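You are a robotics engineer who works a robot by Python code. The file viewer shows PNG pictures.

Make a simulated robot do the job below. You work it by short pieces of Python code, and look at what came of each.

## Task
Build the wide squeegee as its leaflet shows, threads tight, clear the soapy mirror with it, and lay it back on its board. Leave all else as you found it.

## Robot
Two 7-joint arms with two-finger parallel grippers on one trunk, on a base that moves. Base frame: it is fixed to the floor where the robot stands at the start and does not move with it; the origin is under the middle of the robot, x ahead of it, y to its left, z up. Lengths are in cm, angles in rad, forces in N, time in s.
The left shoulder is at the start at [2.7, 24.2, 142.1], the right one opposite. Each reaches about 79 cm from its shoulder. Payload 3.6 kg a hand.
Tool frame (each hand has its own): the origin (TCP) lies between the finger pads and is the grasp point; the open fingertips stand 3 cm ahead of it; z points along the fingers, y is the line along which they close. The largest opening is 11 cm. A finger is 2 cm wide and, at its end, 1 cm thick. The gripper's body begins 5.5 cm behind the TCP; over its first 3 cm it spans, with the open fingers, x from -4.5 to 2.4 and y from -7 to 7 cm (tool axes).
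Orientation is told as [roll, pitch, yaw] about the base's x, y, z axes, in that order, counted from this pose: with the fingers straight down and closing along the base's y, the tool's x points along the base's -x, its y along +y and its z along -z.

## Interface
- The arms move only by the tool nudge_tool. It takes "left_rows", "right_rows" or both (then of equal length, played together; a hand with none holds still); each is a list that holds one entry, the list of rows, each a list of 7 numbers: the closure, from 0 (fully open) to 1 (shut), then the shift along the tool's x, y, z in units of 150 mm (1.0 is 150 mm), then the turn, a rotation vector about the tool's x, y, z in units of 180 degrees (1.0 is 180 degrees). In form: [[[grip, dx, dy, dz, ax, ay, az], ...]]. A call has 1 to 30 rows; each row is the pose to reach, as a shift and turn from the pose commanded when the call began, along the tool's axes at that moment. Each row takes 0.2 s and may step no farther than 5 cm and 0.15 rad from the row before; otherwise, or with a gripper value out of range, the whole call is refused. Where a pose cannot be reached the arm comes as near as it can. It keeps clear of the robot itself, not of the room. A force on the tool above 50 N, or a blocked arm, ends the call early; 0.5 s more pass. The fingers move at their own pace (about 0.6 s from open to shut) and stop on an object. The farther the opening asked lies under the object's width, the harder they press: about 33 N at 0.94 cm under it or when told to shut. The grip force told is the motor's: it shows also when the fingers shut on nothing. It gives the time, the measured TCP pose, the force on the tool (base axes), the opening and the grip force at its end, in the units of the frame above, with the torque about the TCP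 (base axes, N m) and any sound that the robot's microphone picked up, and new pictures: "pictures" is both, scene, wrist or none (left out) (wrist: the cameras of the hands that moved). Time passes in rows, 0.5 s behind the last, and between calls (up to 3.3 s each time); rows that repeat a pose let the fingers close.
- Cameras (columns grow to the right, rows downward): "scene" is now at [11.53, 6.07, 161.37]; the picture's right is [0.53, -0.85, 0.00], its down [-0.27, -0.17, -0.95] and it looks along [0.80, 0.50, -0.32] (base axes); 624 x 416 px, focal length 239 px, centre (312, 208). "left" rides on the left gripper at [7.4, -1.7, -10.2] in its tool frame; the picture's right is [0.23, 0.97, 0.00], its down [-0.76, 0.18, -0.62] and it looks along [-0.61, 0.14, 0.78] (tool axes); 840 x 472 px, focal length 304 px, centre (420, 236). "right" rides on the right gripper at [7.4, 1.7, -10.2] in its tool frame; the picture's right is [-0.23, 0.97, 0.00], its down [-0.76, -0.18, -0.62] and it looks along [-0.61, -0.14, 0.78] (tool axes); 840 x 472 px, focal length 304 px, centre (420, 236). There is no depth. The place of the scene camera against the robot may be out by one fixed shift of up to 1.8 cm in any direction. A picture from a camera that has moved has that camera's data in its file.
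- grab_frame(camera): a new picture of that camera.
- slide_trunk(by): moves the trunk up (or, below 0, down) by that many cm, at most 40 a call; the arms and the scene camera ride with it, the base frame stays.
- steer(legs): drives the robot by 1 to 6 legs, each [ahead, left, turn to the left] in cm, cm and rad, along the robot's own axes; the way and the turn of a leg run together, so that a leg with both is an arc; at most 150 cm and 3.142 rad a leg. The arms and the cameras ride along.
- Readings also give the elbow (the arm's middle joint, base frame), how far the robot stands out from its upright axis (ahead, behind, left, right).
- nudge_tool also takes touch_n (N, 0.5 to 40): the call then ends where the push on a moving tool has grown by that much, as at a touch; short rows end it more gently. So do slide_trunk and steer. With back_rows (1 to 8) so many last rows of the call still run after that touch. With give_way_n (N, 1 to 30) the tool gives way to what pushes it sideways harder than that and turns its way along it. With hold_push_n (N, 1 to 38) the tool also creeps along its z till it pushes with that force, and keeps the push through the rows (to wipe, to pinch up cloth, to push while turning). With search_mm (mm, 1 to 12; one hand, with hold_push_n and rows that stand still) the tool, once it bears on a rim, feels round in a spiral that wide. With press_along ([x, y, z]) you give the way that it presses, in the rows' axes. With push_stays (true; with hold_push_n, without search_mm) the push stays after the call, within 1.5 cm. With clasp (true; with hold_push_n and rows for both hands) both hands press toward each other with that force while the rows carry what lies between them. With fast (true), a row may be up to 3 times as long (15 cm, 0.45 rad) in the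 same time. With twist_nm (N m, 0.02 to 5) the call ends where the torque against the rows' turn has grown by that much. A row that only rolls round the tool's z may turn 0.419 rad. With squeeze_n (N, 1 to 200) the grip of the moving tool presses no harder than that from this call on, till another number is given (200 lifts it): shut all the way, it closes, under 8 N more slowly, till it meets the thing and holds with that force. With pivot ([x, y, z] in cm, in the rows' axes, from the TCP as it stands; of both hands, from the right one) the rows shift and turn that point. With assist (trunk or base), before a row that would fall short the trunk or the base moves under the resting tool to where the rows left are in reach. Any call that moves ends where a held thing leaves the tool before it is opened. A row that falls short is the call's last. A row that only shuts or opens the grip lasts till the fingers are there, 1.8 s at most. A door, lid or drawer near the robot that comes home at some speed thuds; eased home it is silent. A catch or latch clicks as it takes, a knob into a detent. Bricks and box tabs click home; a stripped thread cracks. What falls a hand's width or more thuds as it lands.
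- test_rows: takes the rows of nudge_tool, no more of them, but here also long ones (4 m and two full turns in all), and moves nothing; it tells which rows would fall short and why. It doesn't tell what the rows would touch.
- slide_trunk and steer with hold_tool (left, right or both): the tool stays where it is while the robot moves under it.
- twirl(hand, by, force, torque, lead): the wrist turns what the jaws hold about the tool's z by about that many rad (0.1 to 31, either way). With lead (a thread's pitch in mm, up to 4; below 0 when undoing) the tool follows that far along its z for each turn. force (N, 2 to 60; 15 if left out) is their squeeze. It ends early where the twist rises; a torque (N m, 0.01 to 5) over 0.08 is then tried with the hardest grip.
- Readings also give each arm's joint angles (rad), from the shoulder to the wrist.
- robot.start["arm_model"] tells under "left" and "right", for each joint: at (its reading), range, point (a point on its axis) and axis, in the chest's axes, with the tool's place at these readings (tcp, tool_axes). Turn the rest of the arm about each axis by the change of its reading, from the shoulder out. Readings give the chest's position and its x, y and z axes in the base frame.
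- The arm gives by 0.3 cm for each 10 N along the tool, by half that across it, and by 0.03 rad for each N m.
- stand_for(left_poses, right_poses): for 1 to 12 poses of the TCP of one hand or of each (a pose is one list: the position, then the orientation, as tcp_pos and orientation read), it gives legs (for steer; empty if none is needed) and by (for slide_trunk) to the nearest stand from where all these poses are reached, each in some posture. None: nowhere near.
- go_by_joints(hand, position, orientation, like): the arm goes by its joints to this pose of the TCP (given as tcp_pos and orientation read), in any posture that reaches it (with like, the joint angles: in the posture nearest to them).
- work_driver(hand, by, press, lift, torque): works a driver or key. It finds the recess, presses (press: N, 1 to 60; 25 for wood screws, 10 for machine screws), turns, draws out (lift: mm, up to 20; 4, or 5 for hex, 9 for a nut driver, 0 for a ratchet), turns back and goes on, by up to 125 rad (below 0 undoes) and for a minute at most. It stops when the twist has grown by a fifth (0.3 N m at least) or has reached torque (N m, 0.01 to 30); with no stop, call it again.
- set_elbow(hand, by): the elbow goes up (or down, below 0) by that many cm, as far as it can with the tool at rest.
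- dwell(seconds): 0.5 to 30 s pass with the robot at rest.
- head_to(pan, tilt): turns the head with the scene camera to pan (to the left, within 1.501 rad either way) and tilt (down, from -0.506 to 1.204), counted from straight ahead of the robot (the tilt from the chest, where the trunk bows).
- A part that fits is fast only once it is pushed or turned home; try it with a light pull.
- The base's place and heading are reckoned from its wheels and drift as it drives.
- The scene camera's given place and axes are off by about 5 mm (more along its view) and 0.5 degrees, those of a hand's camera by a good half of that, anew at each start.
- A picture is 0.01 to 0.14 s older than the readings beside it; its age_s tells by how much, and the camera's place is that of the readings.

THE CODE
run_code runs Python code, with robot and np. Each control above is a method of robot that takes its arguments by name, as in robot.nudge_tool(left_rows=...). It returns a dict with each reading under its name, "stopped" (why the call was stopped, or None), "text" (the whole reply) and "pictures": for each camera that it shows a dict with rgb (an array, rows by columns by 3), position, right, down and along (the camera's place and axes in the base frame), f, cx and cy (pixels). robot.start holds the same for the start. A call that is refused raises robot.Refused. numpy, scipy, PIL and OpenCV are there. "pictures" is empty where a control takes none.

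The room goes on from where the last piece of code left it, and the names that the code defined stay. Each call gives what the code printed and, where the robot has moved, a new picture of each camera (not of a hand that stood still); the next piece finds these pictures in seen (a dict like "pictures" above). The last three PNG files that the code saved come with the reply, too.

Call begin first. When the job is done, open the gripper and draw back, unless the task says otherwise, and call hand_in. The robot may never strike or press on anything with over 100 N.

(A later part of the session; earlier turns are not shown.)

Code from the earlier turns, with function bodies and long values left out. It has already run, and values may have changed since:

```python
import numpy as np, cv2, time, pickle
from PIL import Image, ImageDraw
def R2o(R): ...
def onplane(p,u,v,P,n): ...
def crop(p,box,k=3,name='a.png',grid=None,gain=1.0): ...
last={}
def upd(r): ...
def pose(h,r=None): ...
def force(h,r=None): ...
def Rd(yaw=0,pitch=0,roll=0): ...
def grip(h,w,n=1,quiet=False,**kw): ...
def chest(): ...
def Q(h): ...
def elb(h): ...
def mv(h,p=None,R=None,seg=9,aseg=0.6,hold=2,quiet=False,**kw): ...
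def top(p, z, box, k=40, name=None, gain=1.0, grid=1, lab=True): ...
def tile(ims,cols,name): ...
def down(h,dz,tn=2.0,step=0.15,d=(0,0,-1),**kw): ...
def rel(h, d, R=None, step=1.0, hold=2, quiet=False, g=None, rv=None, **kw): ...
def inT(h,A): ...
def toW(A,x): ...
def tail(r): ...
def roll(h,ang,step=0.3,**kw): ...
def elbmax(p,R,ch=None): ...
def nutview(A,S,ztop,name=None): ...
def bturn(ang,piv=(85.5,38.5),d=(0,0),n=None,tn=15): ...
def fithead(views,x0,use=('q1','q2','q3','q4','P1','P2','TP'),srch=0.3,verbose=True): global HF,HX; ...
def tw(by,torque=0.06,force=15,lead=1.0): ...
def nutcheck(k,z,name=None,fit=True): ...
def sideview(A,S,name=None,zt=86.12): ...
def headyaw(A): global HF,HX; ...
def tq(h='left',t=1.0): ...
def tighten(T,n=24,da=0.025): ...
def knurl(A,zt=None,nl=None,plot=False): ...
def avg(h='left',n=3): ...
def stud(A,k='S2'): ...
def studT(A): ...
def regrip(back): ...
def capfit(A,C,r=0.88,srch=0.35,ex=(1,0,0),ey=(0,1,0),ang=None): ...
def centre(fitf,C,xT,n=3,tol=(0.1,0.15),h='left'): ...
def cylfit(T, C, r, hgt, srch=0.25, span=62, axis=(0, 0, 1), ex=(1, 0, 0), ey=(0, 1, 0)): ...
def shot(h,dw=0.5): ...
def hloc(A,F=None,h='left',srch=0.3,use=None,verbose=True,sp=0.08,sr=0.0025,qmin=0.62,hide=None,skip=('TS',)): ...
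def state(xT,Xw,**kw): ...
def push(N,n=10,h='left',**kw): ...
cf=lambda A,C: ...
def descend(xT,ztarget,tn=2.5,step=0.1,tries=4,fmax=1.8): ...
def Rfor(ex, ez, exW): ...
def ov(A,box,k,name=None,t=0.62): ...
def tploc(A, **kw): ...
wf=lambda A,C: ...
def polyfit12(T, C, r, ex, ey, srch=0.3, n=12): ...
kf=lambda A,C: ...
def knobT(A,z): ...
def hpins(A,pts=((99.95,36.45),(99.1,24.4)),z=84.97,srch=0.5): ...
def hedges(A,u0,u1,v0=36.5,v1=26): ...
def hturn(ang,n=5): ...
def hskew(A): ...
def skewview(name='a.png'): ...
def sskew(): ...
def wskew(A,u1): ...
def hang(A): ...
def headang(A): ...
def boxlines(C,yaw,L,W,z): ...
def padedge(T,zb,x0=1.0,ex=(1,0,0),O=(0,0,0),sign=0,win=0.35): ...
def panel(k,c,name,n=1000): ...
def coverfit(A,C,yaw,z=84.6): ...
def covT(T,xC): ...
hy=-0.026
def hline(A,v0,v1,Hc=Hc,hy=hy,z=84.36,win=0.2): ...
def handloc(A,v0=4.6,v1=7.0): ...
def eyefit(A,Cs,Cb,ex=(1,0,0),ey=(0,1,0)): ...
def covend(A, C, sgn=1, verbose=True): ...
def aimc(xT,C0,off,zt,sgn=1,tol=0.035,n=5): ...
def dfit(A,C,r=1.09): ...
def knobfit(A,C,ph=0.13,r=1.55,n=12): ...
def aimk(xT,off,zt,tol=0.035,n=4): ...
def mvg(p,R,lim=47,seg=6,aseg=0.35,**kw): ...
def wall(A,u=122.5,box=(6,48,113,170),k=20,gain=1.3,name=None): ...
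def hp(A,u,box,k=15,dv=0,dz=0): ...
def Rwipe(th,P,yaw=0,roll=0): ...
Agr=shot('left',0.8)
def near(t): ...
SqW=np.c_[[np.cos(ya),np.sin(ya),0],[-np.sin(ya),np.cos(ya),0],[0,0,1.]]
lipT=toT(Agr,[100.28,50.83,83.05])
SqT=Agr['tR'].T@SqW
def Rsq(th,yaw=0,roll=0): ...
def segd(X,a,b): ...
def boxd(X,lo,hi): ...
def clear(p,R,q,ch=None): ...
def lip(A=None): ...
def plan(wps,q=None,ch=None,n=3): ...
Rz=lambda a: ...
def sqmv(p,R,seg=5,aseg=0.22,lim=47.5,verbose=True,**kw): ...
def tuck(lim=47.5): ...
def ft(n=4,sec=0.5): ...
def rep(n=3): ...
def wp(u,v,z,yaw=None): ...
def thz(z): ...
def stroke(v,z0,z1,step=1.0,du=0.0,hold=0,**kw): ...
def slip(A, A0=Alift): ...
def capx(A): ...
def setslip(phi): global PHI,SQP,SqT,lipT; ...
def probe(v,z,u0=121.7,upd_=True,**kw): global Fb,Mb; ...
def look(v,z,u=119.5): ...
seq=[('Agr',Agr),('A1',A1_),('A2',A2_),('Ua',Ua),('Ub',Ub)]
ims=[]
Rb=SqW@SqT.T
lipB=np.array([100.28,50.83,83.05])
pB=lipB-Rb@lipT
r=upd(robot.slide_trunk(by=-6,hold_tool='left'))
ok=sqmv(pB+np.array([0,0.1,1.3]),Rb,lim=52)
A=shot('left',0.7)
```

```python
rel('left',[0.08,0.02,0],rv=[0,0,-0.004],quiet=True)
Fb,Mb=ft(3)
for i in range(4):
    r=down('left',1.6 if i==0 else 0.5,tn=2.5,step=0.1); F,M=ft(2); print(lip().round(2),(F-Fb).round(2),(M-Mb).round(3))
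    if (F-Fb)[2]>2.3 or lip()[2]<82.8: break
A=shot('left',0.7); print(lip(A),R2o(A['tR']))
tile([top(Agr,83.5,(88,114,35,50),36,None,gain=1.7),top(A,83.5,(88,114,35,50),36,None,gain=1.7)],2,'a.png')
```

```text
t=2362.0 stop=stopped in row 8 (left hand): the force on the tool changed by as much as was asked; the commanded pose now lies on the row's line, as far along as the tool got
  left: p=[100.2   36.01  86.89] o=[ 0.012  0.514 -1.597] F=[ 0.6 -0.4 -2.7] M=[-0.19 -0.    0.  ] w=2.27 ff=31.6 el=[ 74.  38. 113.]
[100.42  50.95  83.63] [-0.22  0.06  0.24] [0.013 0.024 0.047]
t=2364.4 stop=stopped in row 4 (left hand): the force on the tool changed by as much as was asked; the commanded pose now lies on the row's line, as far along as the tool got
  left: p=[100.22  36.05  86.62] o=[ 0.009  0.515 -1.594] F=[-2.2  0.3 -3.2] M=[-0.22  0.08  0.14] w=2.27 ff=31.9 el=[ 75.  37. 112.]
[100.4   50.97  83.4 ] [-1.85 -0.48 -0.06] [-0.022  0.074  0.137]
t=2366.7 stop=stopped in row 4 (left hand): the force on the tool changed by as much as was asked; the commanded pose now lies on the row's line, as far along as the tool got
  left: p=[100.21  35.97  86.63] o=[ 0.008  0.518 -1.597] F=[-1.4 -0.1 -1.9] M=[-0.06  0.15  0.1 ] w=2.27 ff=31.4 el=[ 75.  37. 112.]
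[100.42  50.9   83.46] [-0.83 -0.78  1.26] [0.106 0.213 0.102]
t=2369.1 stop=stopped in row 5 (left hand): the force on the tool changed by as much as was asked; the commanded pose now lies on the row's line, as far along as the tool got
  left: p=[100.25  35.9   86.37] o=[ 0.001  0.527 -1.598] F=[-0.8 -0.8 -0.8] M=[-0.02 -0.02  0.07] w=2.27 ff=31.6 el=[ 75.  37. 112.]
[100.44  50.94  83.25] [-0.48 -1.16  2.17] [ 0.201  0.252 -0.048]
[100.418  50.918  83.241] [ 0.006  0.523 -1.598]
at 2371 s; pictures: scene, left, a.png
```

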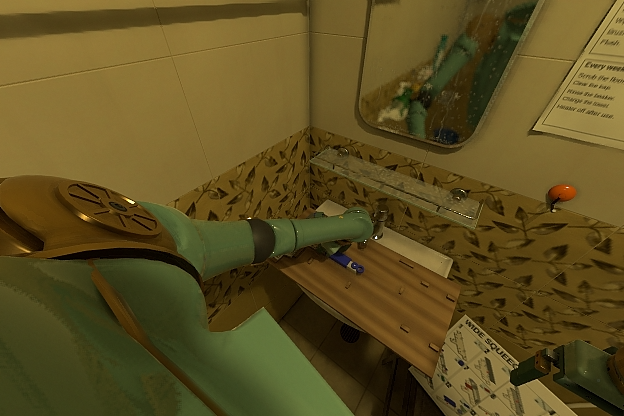

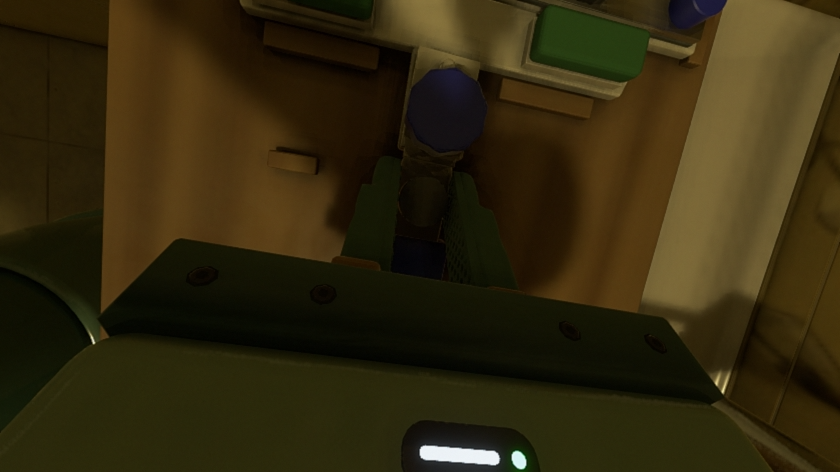

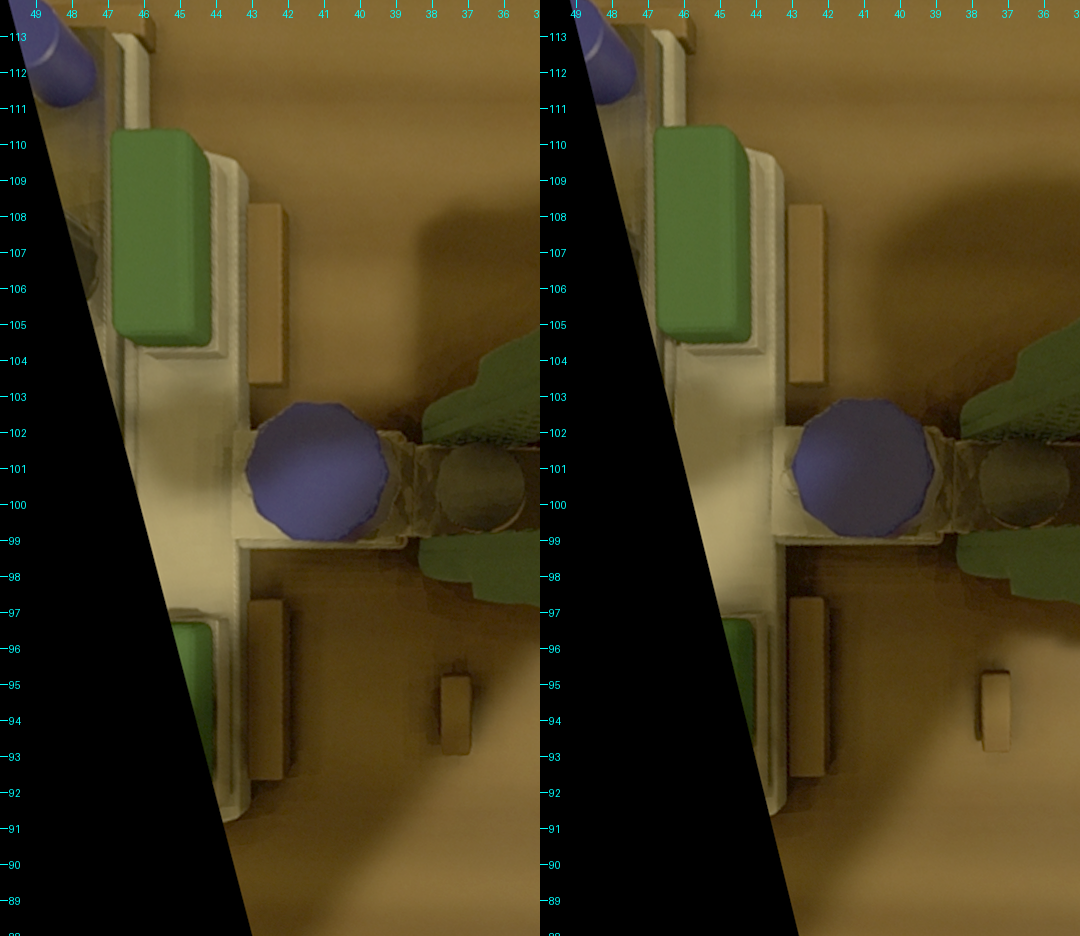

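```python
for d in([-0.09,0,-0.1],[0,0,-0.12],[0,0,-0.12]):
    rel('left',d,quiet=True); F,M=ft(3); print(lip().round(2),pose('left')[0].round(2),(F-Fb).round(2),(M-Mb).round(3),R2o(pose('left')[1]))
    if (F-Fb)[2]>4.0: break
A=shot('left',0.7)
tile([top(Agr,83.5,(88,114,35,50),36,None,gain=1.7),top(A,83.5,(88,114,35,50),36,None,gain=1.7)],2,'a.png')
```

```text
[100.34  50.9   83.38] [100.16  35.94  86.4 ] [-0.3  -0.68  3.16] [0.411 0.236 0.01 ] [ 0.003  0.528 -1.599]
[100.25  50.97  83.27] [100.06  36.    86.23] [-0.32 -0.39  4.86] [ 0.568  0.209 -0.003] [ 0.005  0.532 -1.598]
at 2376 s; pictures: scene, a.png
```

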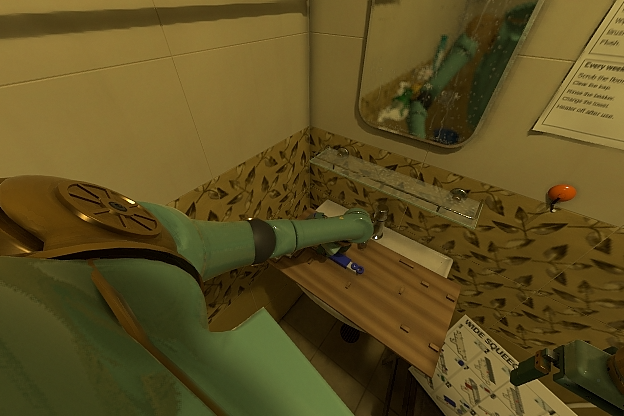

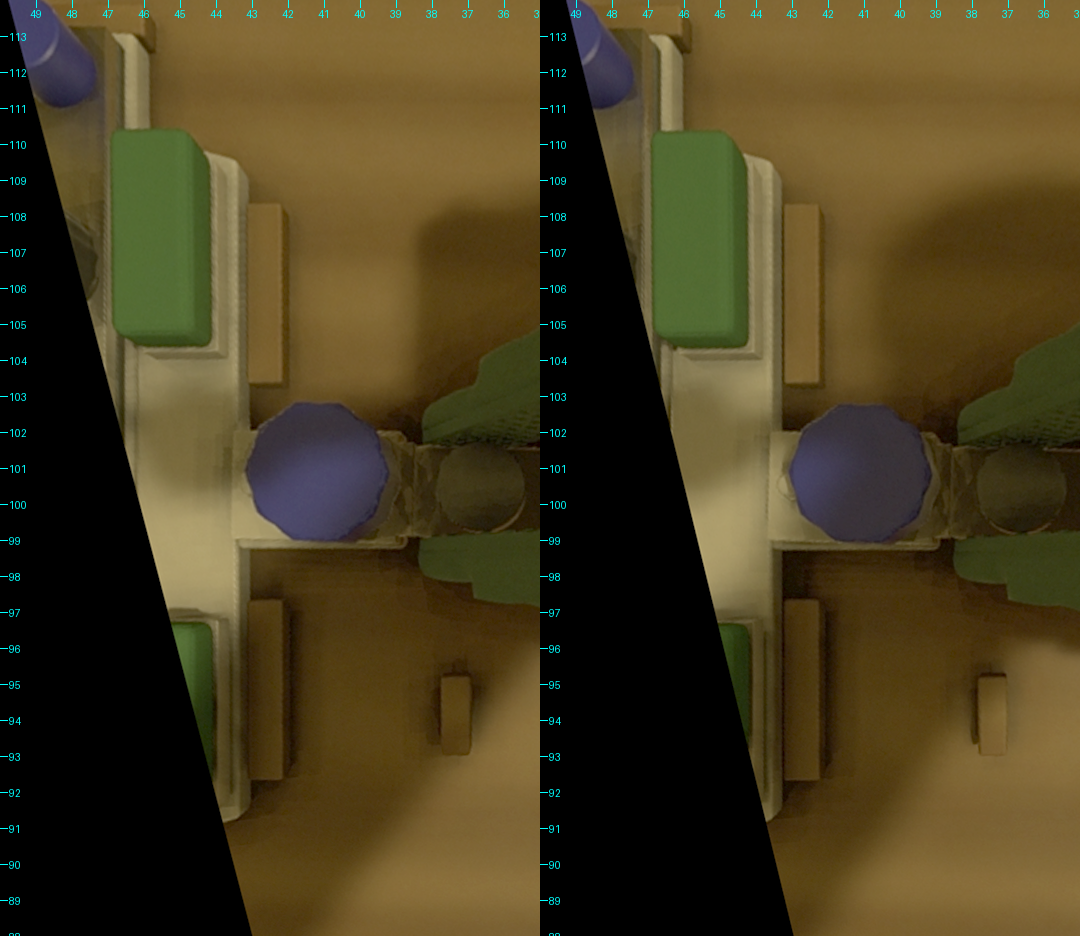

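```python
rel('left',[0,0,0.08],quiet=True)
grip('left',4.2,quiet=True)
rel('left',[0,0,4.5],quiet=True)
P2=np.radians(15); Rg2=Rd(-np.pi/2+0.004,P2)
mv('left',np.array([100.25,40.4,87.2])-Rg2@np.array([0,0.06,3.0]),Rg2,aseg=0.2)
grip('left',4.6,quiet=True)
A=shot('left',0.7)
tile([top(A,z,(97,104,36.5,44.5),110,None,gain=1.8) for z in(86.4,83.7)],2,'a.png'); print(A['position'])
```

```text
t=2380.2 stop=None
  left: p=[100.32  39.59  90.12] o=[ 0.004  0.264 -1.568] F=[ 0.  -0.2 -0.1] M=[-0.03 -0.03  0.02] w=4.21 ff=0.0 el=[ 73.  42. 114.]
[ 98.352  43.831 101.625]
at 2382 s; pictures: scene, left, a.png
```

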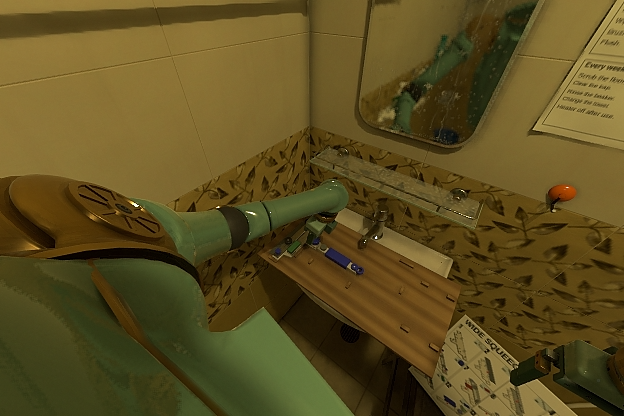

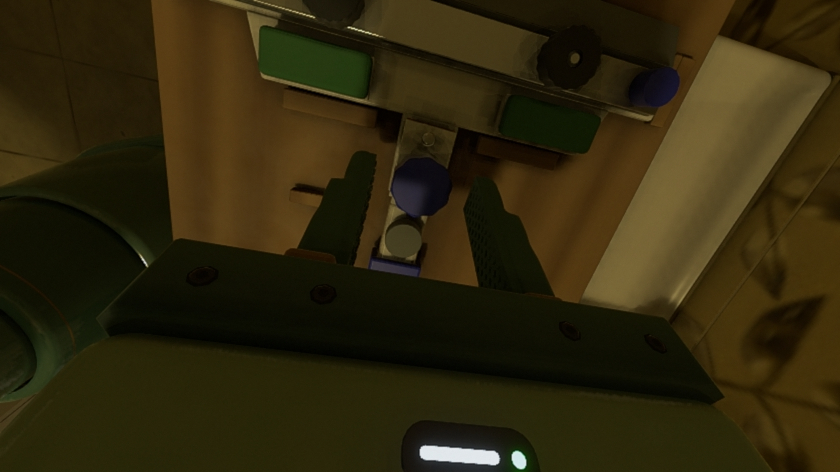

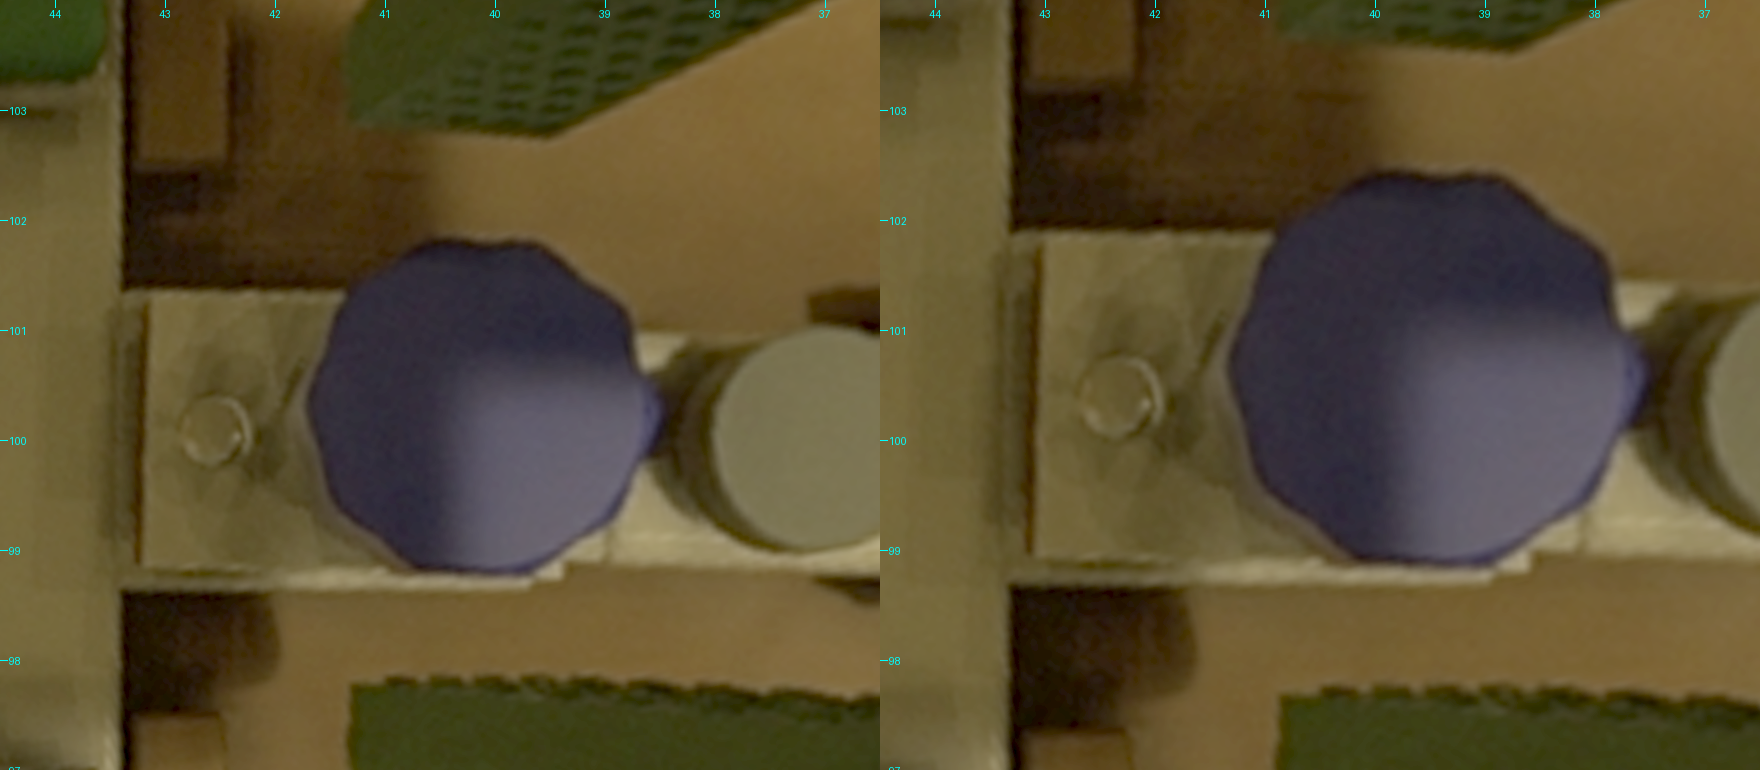

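```python
P2=np.radians(6); Rg2=Rd(-np.pi/2+0.004,P2)
mv('left',np.array([100.3,40.55,87.0])-Rg2@np.array([0,0.07,3.0]),Rg2,quiet=True)
grip('left',4.0,quiet=True)
A=shot('left',0.6); Kc,q=knobfit(A,[100.3,40.0,86.4]); e=np.r_[Kc[0],Kc[1]+0.6,0]-toW(A,[0,0.07,3.0]); print(Kc,e)
rel('left',[e[0],e[1],0],quiet=True)
r=down('left',3.6,tn=3,step=0.2)
if pose('left')[0][2]>86.3: r=down('left',1.0,tn=3,step=0.1)
r=down('left',0.7,tn=2.5,step=0.1)
A=shot('left',0.6); print(toW(A,[0,0.07,3.0]),force('left').round(1))
crop(A,(280,40,600,290),4,'a.png',gain=1.8)
```

```text
[100.375  39.895  86.4  ] [  0.007   0.059 -87.114]
t=2388.5 stop=None
  left: p=[100.27  40.22  86.39] o=[ 0.001  0.104 -1.564] F=[-0.1 -0.2 -1.2] M=[ 0.01 -0.    0.  ] w=4.02 ff=0.1 el=[ 73.  42. 113.]
t=2390.4 stop=stopped in row 7 (left hand): the force on the tool changed by as much as was asked; the commanded pose now lies on the row's line, as far along as the tool got
  left: p=[100.22  40.11  85.97] o=[-0.001  0.104 -1.566] F=[0.3 0.7 1.5] M=[-0.02  0.04 -0.01] w=4.01 ff=0.3 el=[ 73.  42. 113.]
t=2391.6 stop=stopped in row 3 (left hand): the force on the tool changed by as much as was asked; the commanded pose now lies on the row's line, as far along as the tool got
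  left: p=[100.23  40.1   85.97] o=[-0.001  0.103 -1.566] F=[0.1 0.1 1.4] M=[-0.03  0.06  0.04] w=3.99 ff=0.1 el=[ 73.  42. 113.]
[100.239  40.489  82.953] [-0.4  0.8  0.3]
at 2392 s; pictures: scene, left, a.png
```

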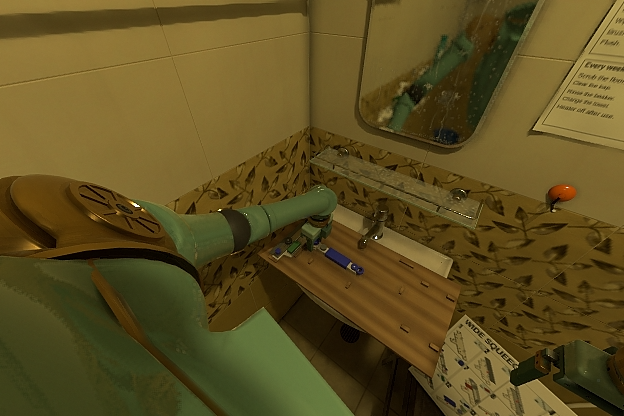

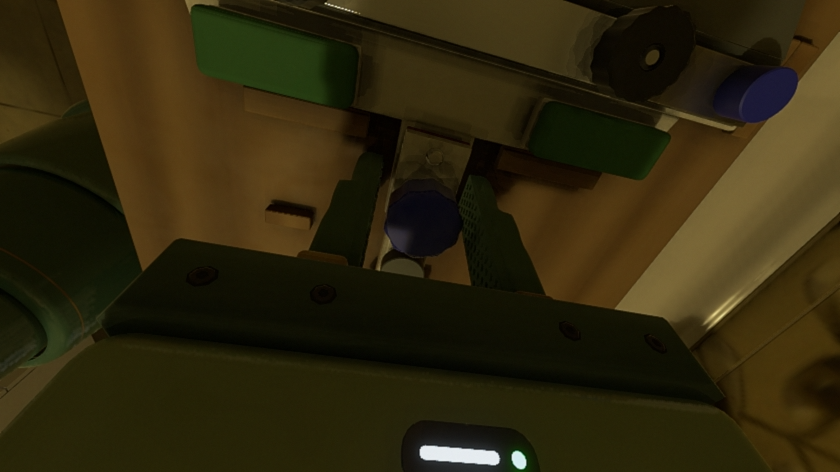

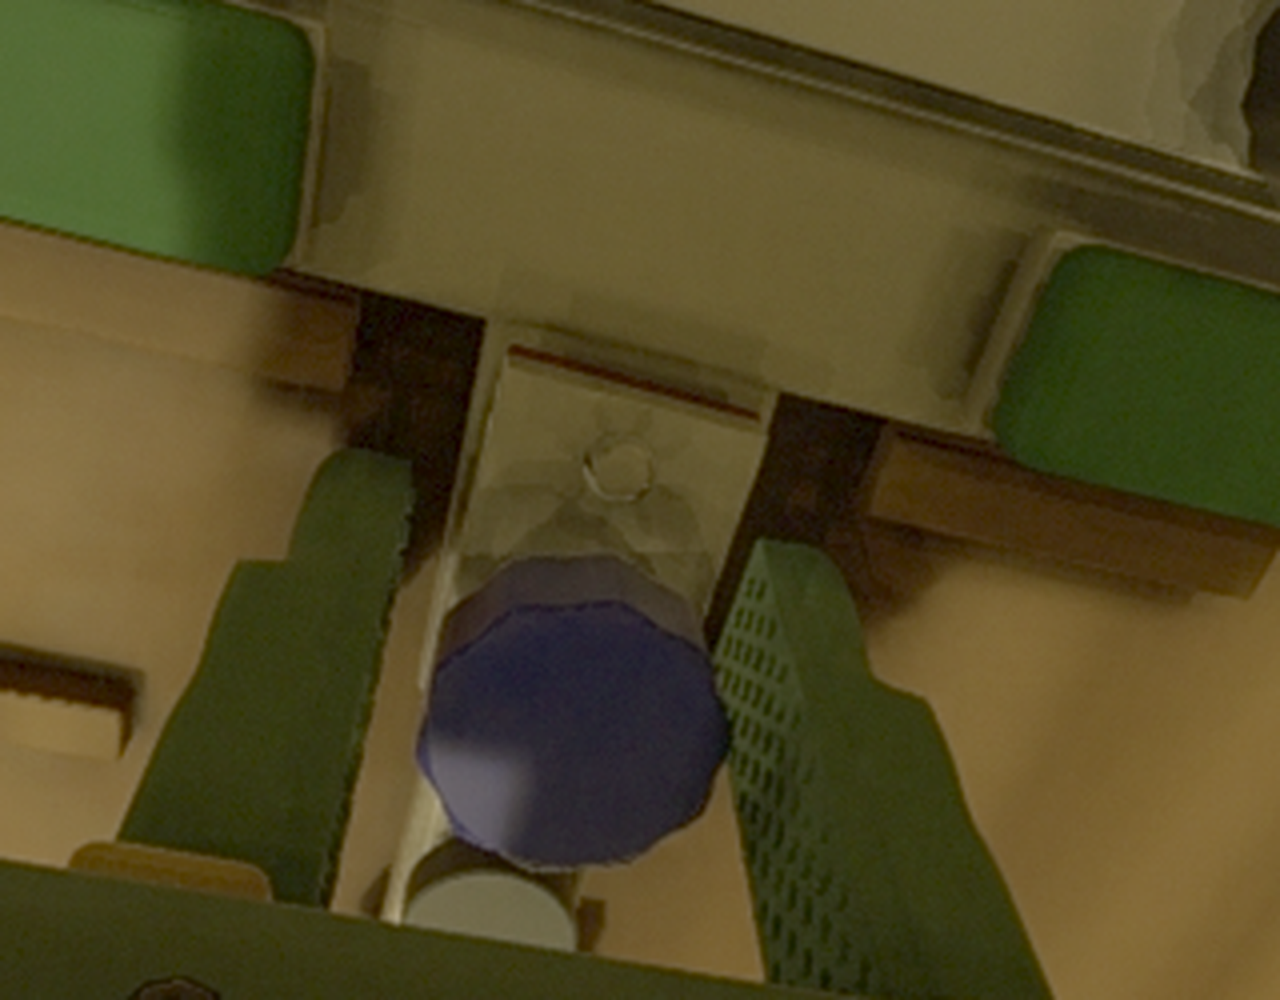

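```python
rel('left',[0.04,0,0.08],quiet=True)
grip('left',0,n=8,squeeze_n=12,quiet=True)
grip('left',0,n=4,squeeze_n=200)
Agr2=shot('left',0.8); print(Agr2['tp'],R2o(Agr2['tR']))
r=rel('left',[0,0,1.6],step=0.2,touch_n=8)
rel('left',[0,0,0],rv=[-0.09,0,0],quiet=True)
Al2=shot('left',0.6); Fb,Mb=ft(3); print(Fb.round(2),Mb.round(3))
for i in range(9):
    rel('left',[0,0,-0.3 if i==0 else -0.13],quiet=True); F,M=ft(2); dF,dM=F-Fb,M-Mb
    print(pose('left')[0][2].round(2),R2o(pose('left')[1])[1].round(3),dF.round(2),dM.round(3),last['left_gripper_width'])
    if dF[2]>9.5: break
At=shot('left',0.5)
tile([crop(a,(500,0,840,200),1.8,None,gain=1.7,grid=20) for a in(Agr2,Al2,At)],3,'a.png')
```

```text
t=2396.8 stop=None
  left: p=[100.14  40.26  86.02] o=[-0.003  0.101 -1.568] F=[ 0.5 -0.4  0. ] M=[-0.06 -0.02 -0.01] w=3.15 ff=32.1 el=[ 73.  42. 114.]
[100.165  40.218  86.043] [-0.004  0.099 -1.569]
t=2399.8 stop=None
  left: p=[100.31  40.29  87.73] o=[-0.003  0.101 -1.568] F=[ 0.6 -0.  -2.5] M=[-0.05  0.01 -0.02] w=3.15 ff=32.4 el=[ 73.  43. 114.]
[-0.24 -0.25 -3.07] [-0.052 -0.016  0.023]
87.34 0.011 [-0.03  0.28 -0.25] [-0.007  0.028 -0.013] 3.15
87.37 0.01 [ 0.21  0.21 -0.02] [ 0.028  0.036 -0.038] 3.15
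87.07 0.01 [ 0.36  0.28 -0.36] [ 0.004 -0.014 -0.038] 3.15
87.09 0.01 [ 0.32  0.2  -0.15] [ 0.024  0.011 -0.018] 3.15
86.86 0.01 [0.33 0.21 0.37] [ 0.017  0.05  -0.038] 3.15
86.82 0.013 [1.32 0.69 1.84] [ 0.067  0.096 -0.148] 3.15
86.81 0.017 [1.65 1.36 6.03] [ 0.177  0.161 -0.123] 3.15
86.8 0.017 [-0.71 -0.15  8.89] [ 0.262  0.161 -0.058] 3.15
86.83 0.024 [ 0.71  1.06 10.8 ] [ 0.324  0.153 -0.053] 3.15
at 2419 s; pictures: scene, left, a.png
```

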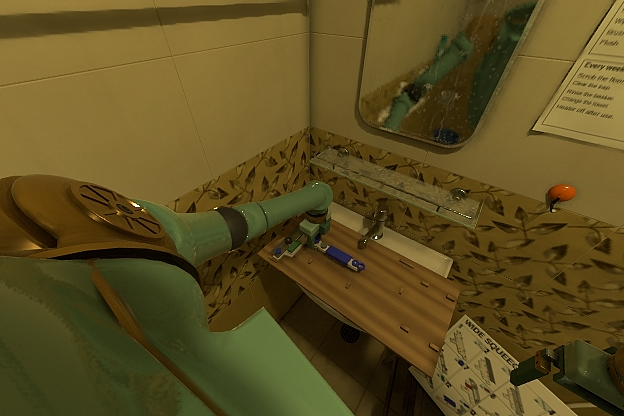

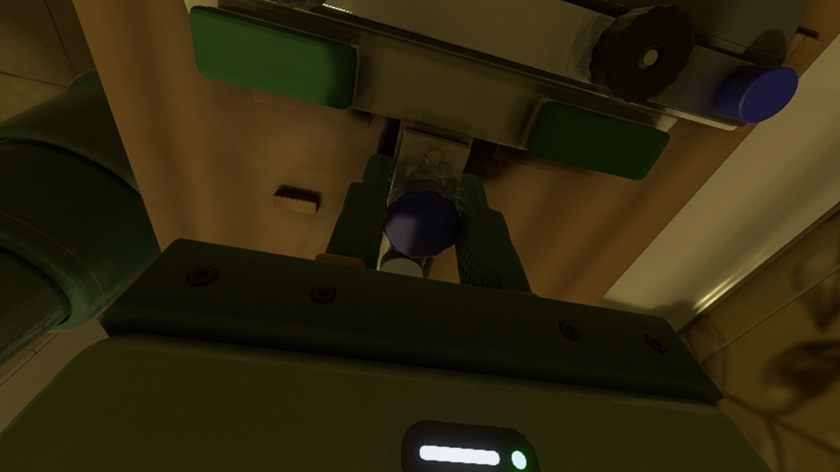

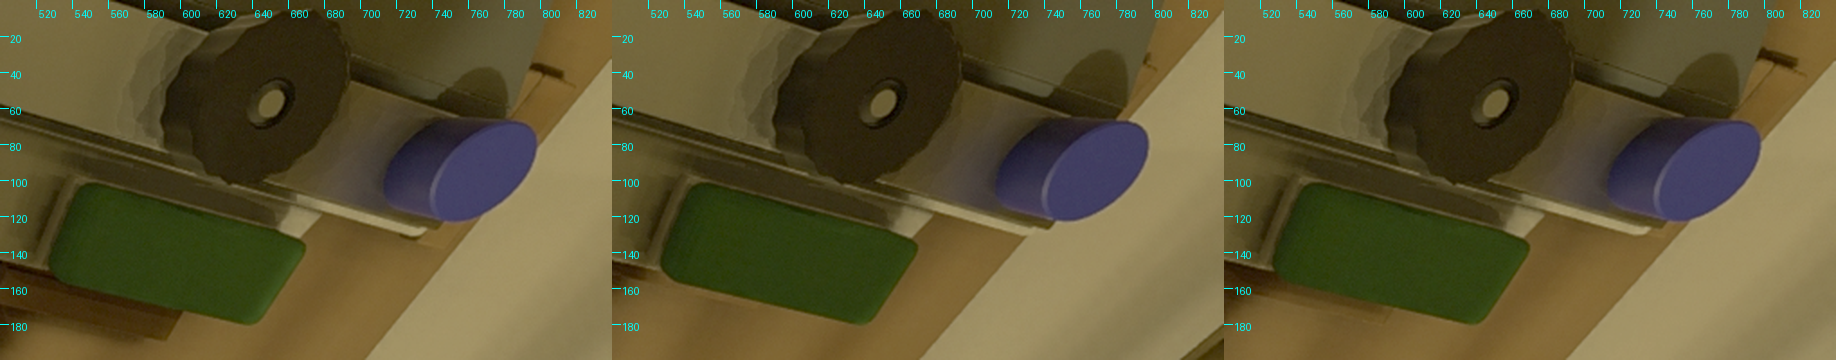

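```python
rel('left',[0,0,0.9],quiet=True); rel('left',[-0.05,0.7,0],quiet=True)
Fb,Mb=ft(3); print(Fb.round(2),Mb.round(3),pose('left')[0])
for i in range(9):
    rel('left',[0,0,-0.4 if i==0 else -0.14],quiet=True); F,M=ft(2); dF,dM=F-Fb,M-Mb
    print(pose('left')[0][2].round(2),R2o(pose('left')[1])[1].round(3),dF.round(2),dM.round(3),last['left_gripper_width'])
    if dF[2]>8.5: break
At=shot('left',0.5)
tile([crop(a,(500,0,840,200),1.8,None,gain=1.7,grid=20) for a in(Agr2,At)],2,'a.png')
```

```text
[ 3.12 -2.99 -2.69] [-0.136 -0.03   0.143] [100.305  40.749  87.32 ]
87.12 0.015 [-1.06 -1.58  4.41] [ 0.297 -0.138  0.167] 3.15
86.94 0.015 [-1.46  0.22  3.76] [ 0.31  -0.202  0.117] 3.15
86.93 0.016 [-1.5  -0.28  3.94] [ 0.365 -0.169  0.072] 3.15
86.77 0.016 [-0.6  -0.39  4.45] [ 0.403 -0.098  0.067] 3.15
86.67 0.019 [-0.78 -0.2   4.46] [0.408 0.013 0.077] 3.15
86.56 0.018 [-0.1  -0.33  4.47] [0.398 0.016 0.077] 3.15
86.26 0.018 [-0.21 -0.84  4.33] [ 0.395 -0.02   0.067] 3.15
86.17 0.017 [ 0.06 -0.51  5.3 ] [ 0.367 -0.009  0.077] 3.15
86.16 0.016 [-0.77 -0.67  9.41] [ 0.284 -0.117  0.002] 3.15
at 2438 s; pictures: scene, left, a.png
```

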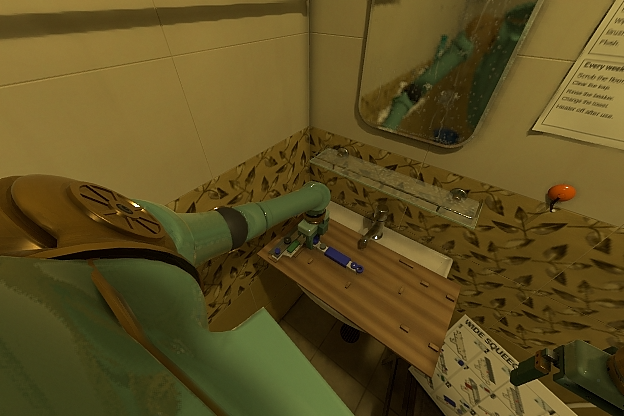

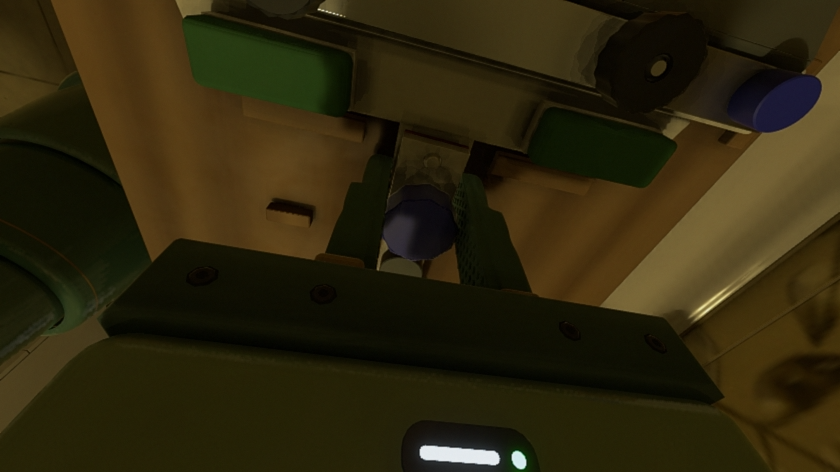

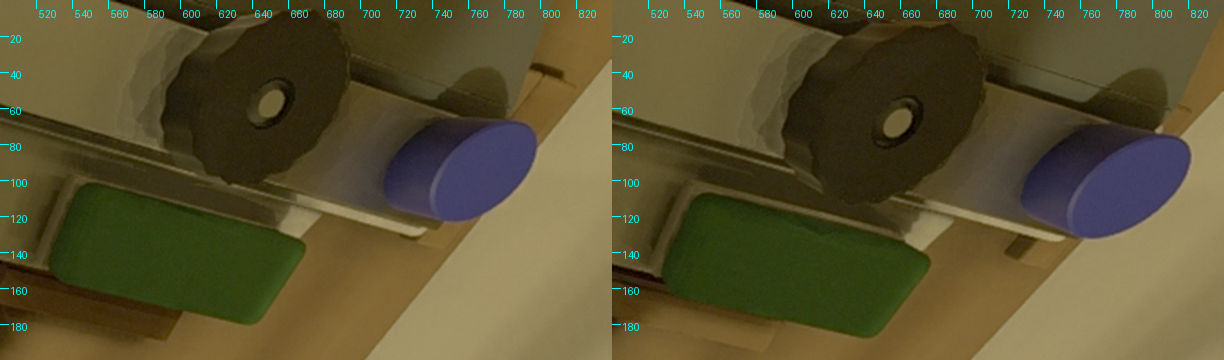

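```python
rel('left',[0,0,0.2],quiet=True)
grip('left',4.0,quiet=True)
rel('left',[0,0,5.0],quiet=True)
T0=inT('left',At); print(onplane(T0,178,239,[0,0,-5.5],[0,0,1]).round(2),onplane(T0,668,317,[0,0,-5.5],[0,0,1]).round(2))
P3=np.radians(45); Rg3=Rd(-np.pi/2+hy,P3)
grip('left',4.8,quiet=True)
mv('left',np.array([100.1,37,90])-Rd(-np.pi/2+hy,0.4)@np.array([0,0.06,3.0]),Rd(-np.pi/2+hy,0.4),quiet=True,aseg=0.2)
A0_=shot('left',0.6)
mv('left',np.array([100.1,34.2,87.0])-Rg3@np.array([0,0.06,3.0]),Rg3,aseg=0.2); print(Q('left'))
A=shot('left',0.6)
tile([top(Agr,83.5,(88,114,28,50),30,None,gain=1.7),top(A0_,83.5,(88,114,28,50),30,None,gain=1.7)],2,'b.png')
top(A,85.0,(96,104,28,43),80,'a.png',gain=1.7)
```

```text
[ 2.1  -5.55 -5.5 ] [ 2.19  5.83 -5.5 ]
t=2447.1 stop=None
  left: p=[99.94 31.88 88.99] o=[ 0.003  0.784 -1.6  ] F=[-0.3  0.1 -0.6] M=[ 0.01 -0.   -0.02] w=4.82 ff=0.0 el=[ 76.  32. 112.]
[ 0.696  0.332 -0.89   0.977  0.845 -2.189 -0.19 ]
at 2448 s; pictures: scene, left, b.png, a.png
```

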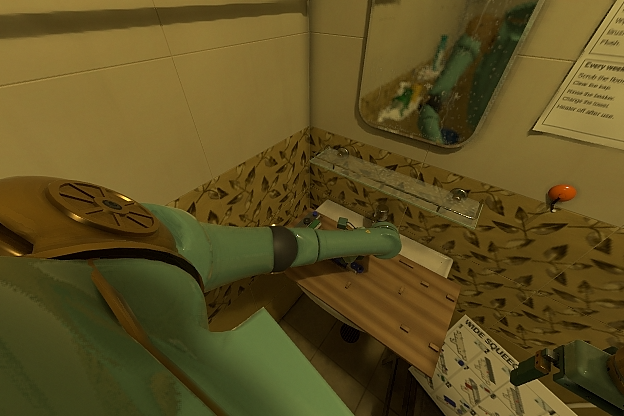

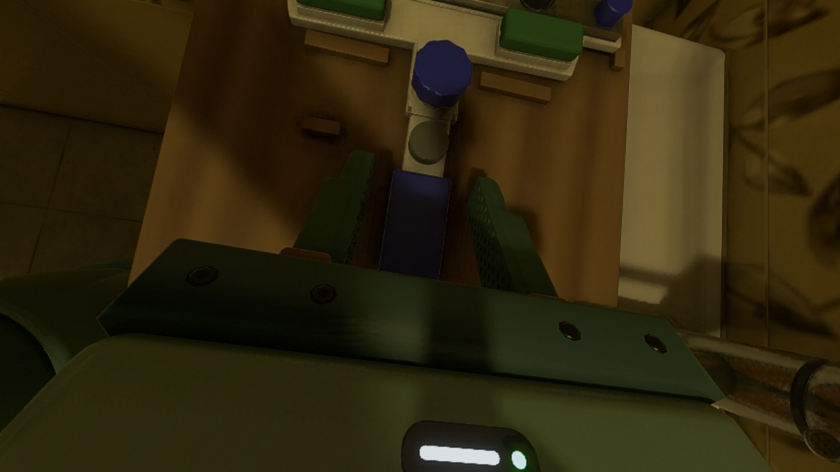

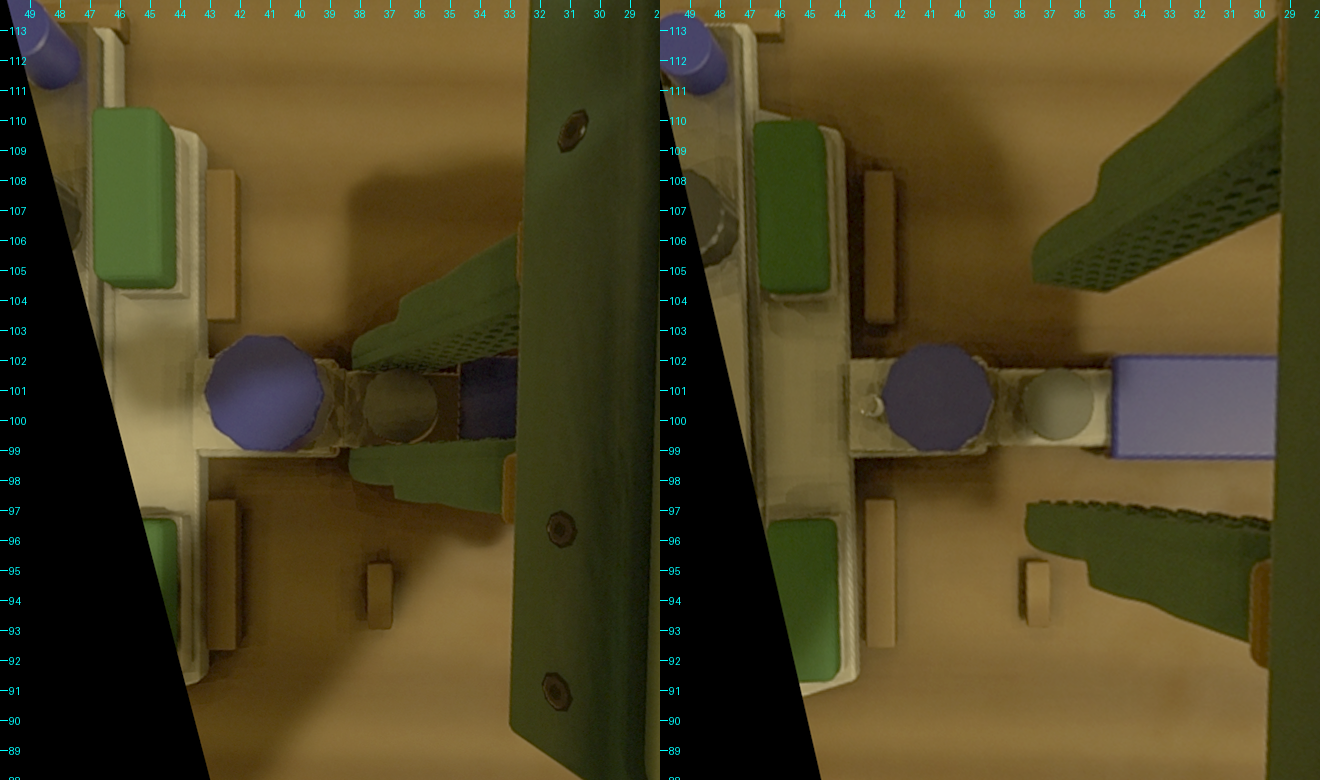

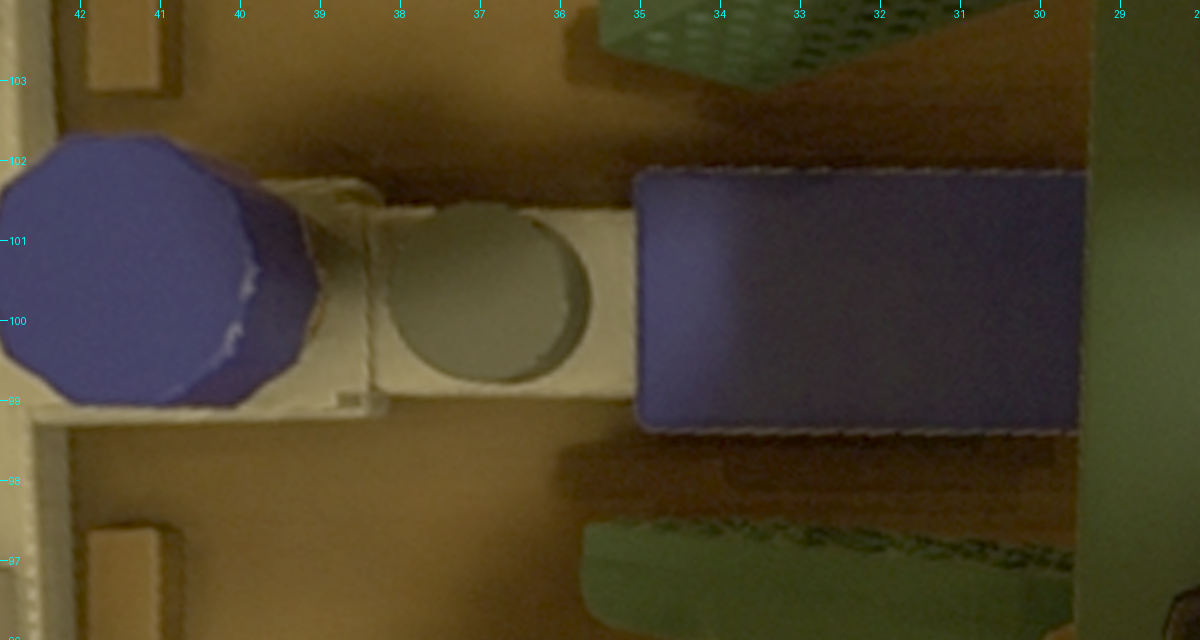

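```python
Rg3=Rd(-np.pi/2-0.008,P3)
e=np.array([100.25,34.2,0])-toW(A,[0,0.07,3.0]); rel('left',[e[0],e[1],-1.5],rv=[0,0,-np.pi/2-0.008-R2o(A['tR'])[2]],quiet=True)
grip('left',4.3,quiet=True)
A=shot('left',0.5); e=np.array([100.25,34.2,0])-toW(A,[0,0.07,3.0]); print(e); rel('left',[e[0],e[1],0],quiet=True)
r=down('left',1.3,tn=3,step=0.2)
if not r['stopped']: r=down('left',0.9,tn=2.5,step=0.1)
A=shot('left',0.6); print(toW(A,[0,0.07,3.0]),toW(A,[-1,0.07,3.0]),force('left').round(1))
top(A,85.0,(96,104,28,43),80,'a.png',gain=1.7)
```

```text
[  0.057  -0.025 -85.492]
t=2452.8 stop=None
  left: p=[100.29  32.11  86.28] o=[ 0.001  0.783 -1.579] F=[-1.2 -0.5 -0.5] M=[ 0.   -0.02  0.01] w=4.31 ff=0.1 el=[ 77.  31. 113.]
t=2455.0 stop=stopped in row 8 (left hand): the force on the tool changed by as much as was asked; the commanded pose now lies on the row's line, as far along as the tool got
  left: p=[100.3   32.23  85.79] o=[ 0.001  0.784 -1.578] F=[0.4 1.4 2. ] M=[0.04 0.04 0.01] w=4.31 ff=0.0 el=[ 77.  30. 113.]
[100.314  34.286  83.615] [100.308  33.577  82.91 ] [ 0.9 -1.   1.8]
at 2456 s; pictures: scene, left, a.png
```

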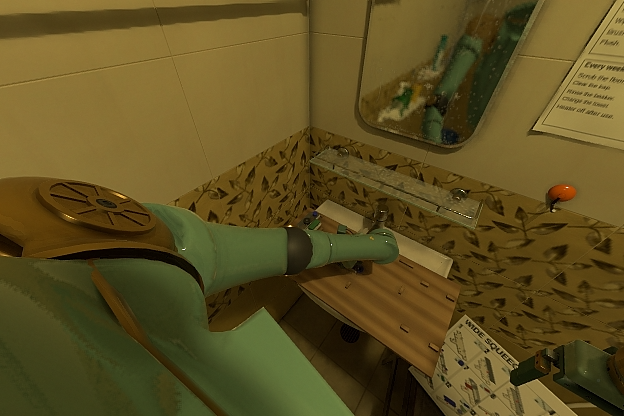

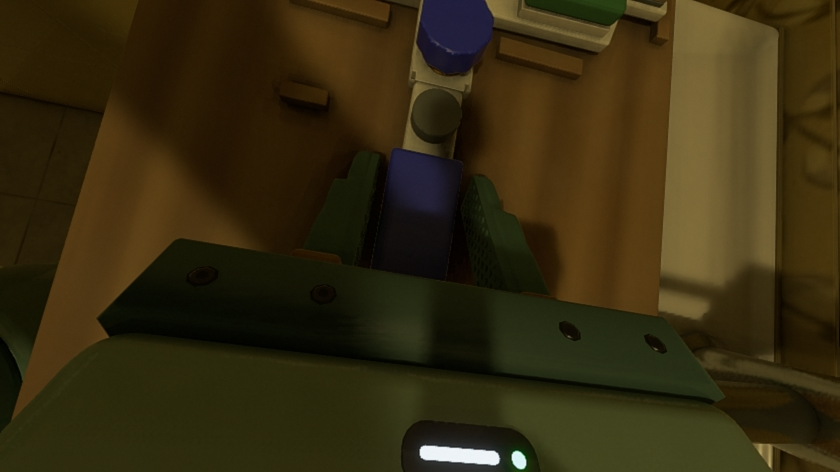

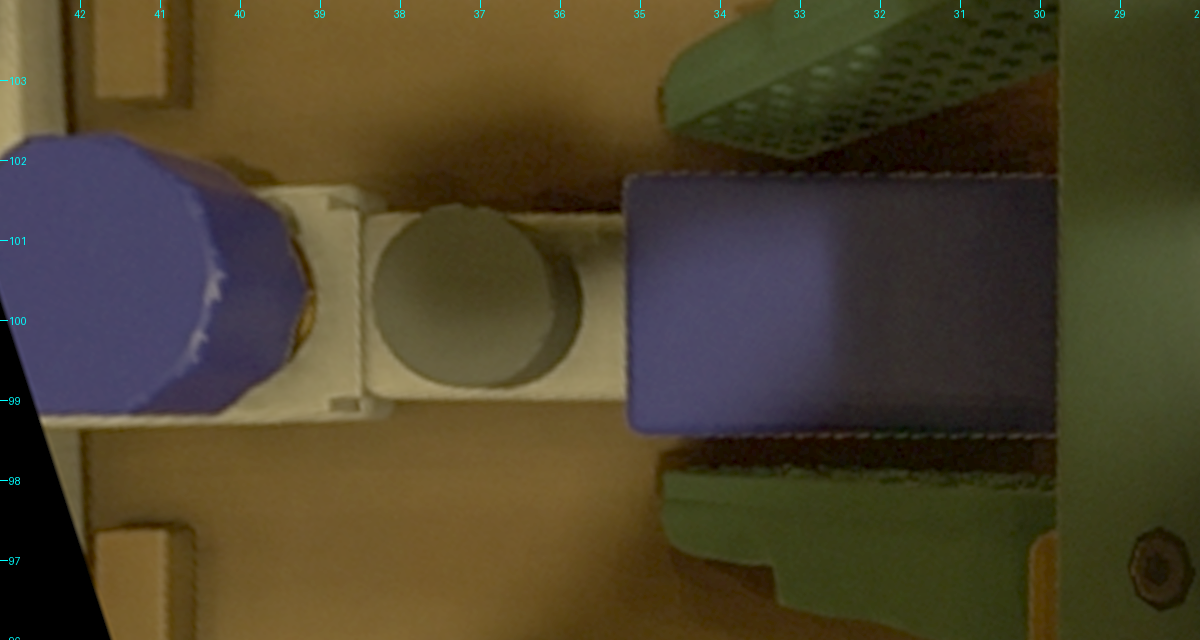

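```python
rel('left',[-0.08,0,0.12],quiet=True)
grip('left',0,n=8,squeeze_n=12,quiet=True)
grip('left',0,n=4,squeeze_n=200)
Agr3=shot('left',0.8); print(Agr3['tp'],R2o(Agr3['tR']))
r=rel('left',[0,0,2.6],step=0.2,touch_n=8)
Al3=shot('left',0.6)
rel('left',[0,0.15,0],rv=[-0.06,0,0],quiet=True)
Fb,Mb=ft(3); print(Fb.round(2),Mb.round(3))
for i in range(9):
    rel('left',[0,0,-1.0 if i==0 else -0.2],quiet=True); F,M=ft(2); dF,dM=F-Fb,M-Mb
    print(pose('left')[0][2].round(2),R2o(pose('left')[1])[1].round(3),dF.round(2),dM.round(3),last['left_gripper_width'])
    if dF[2]>8.5: break
At=shot('left',0.5)
tile([crop(a,(380,0,700,180),1.9,None,gain=1.7,grid=20) for a in(Agr3,Al3,At)],3,'a.png')
```

```text
t=2459.7 stop=None
  left: p=[100.26  32.22  85.86] o=[ 0.001  0.782 -1.577] F=[-0.2  0.6 -1.1] M=[0.04 0.03 0.03] w=3.23 ff=32.1 el=[ 77.  30. 113.]
[100.2    32.193  85.811] [-0.     0.782 -1.579]
t=2463.8 stop=None
  left: p=[100.11  32.2   88.41] o=[-0.005  0.78  -1.582] F=[-0.3  0.1 -2.9] M=[-0.36 -0.01  0.04] w=3.23 ff=32.6 el=[ 77.  32. 113.]
[-0.06 -0.05 -3.22] [-0.328  0.01   0.01 ]
87.42 0.718 [ 0.37  0.22 -0.29] [ 0.01  -0.002 -0.03 ] 3.23
87.22 0.718 [ 0.01 -0.06 -0.28] [-0.002 -0.019 -0.005] 3.23
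87.05 0.718 [ 0.09 -0.01  0.02] [ 0.008 -0.007 -0.025] 3.23
86.95 0.723 [ 0.02 -0.07  0.77] [ 0.122 -0.087 -0.01 ] 3.23
86.81 0.73 [-0.03  0.02  2.97] [ 0.324 -0.02  -0.025] 3.23
86.47 0.73 [ 0.62 -0.31  3.15] [ 0.318 -0.05  -0.02 ] 3.23
86.45 0.73 [0.01 0.12 3.07] [ 0.343 -0.011 -0.035] 3.23
86.2 0.73 [0.01 0.14 2.96] [ 0.332 -0.012  0.02 ] 3.23
86.04 0.731 [0.49 0.66 4.67] [ 0.398 -0.037 -0.02 ] 3.23
at 2483 s; pictures: scene, left, a.png
```

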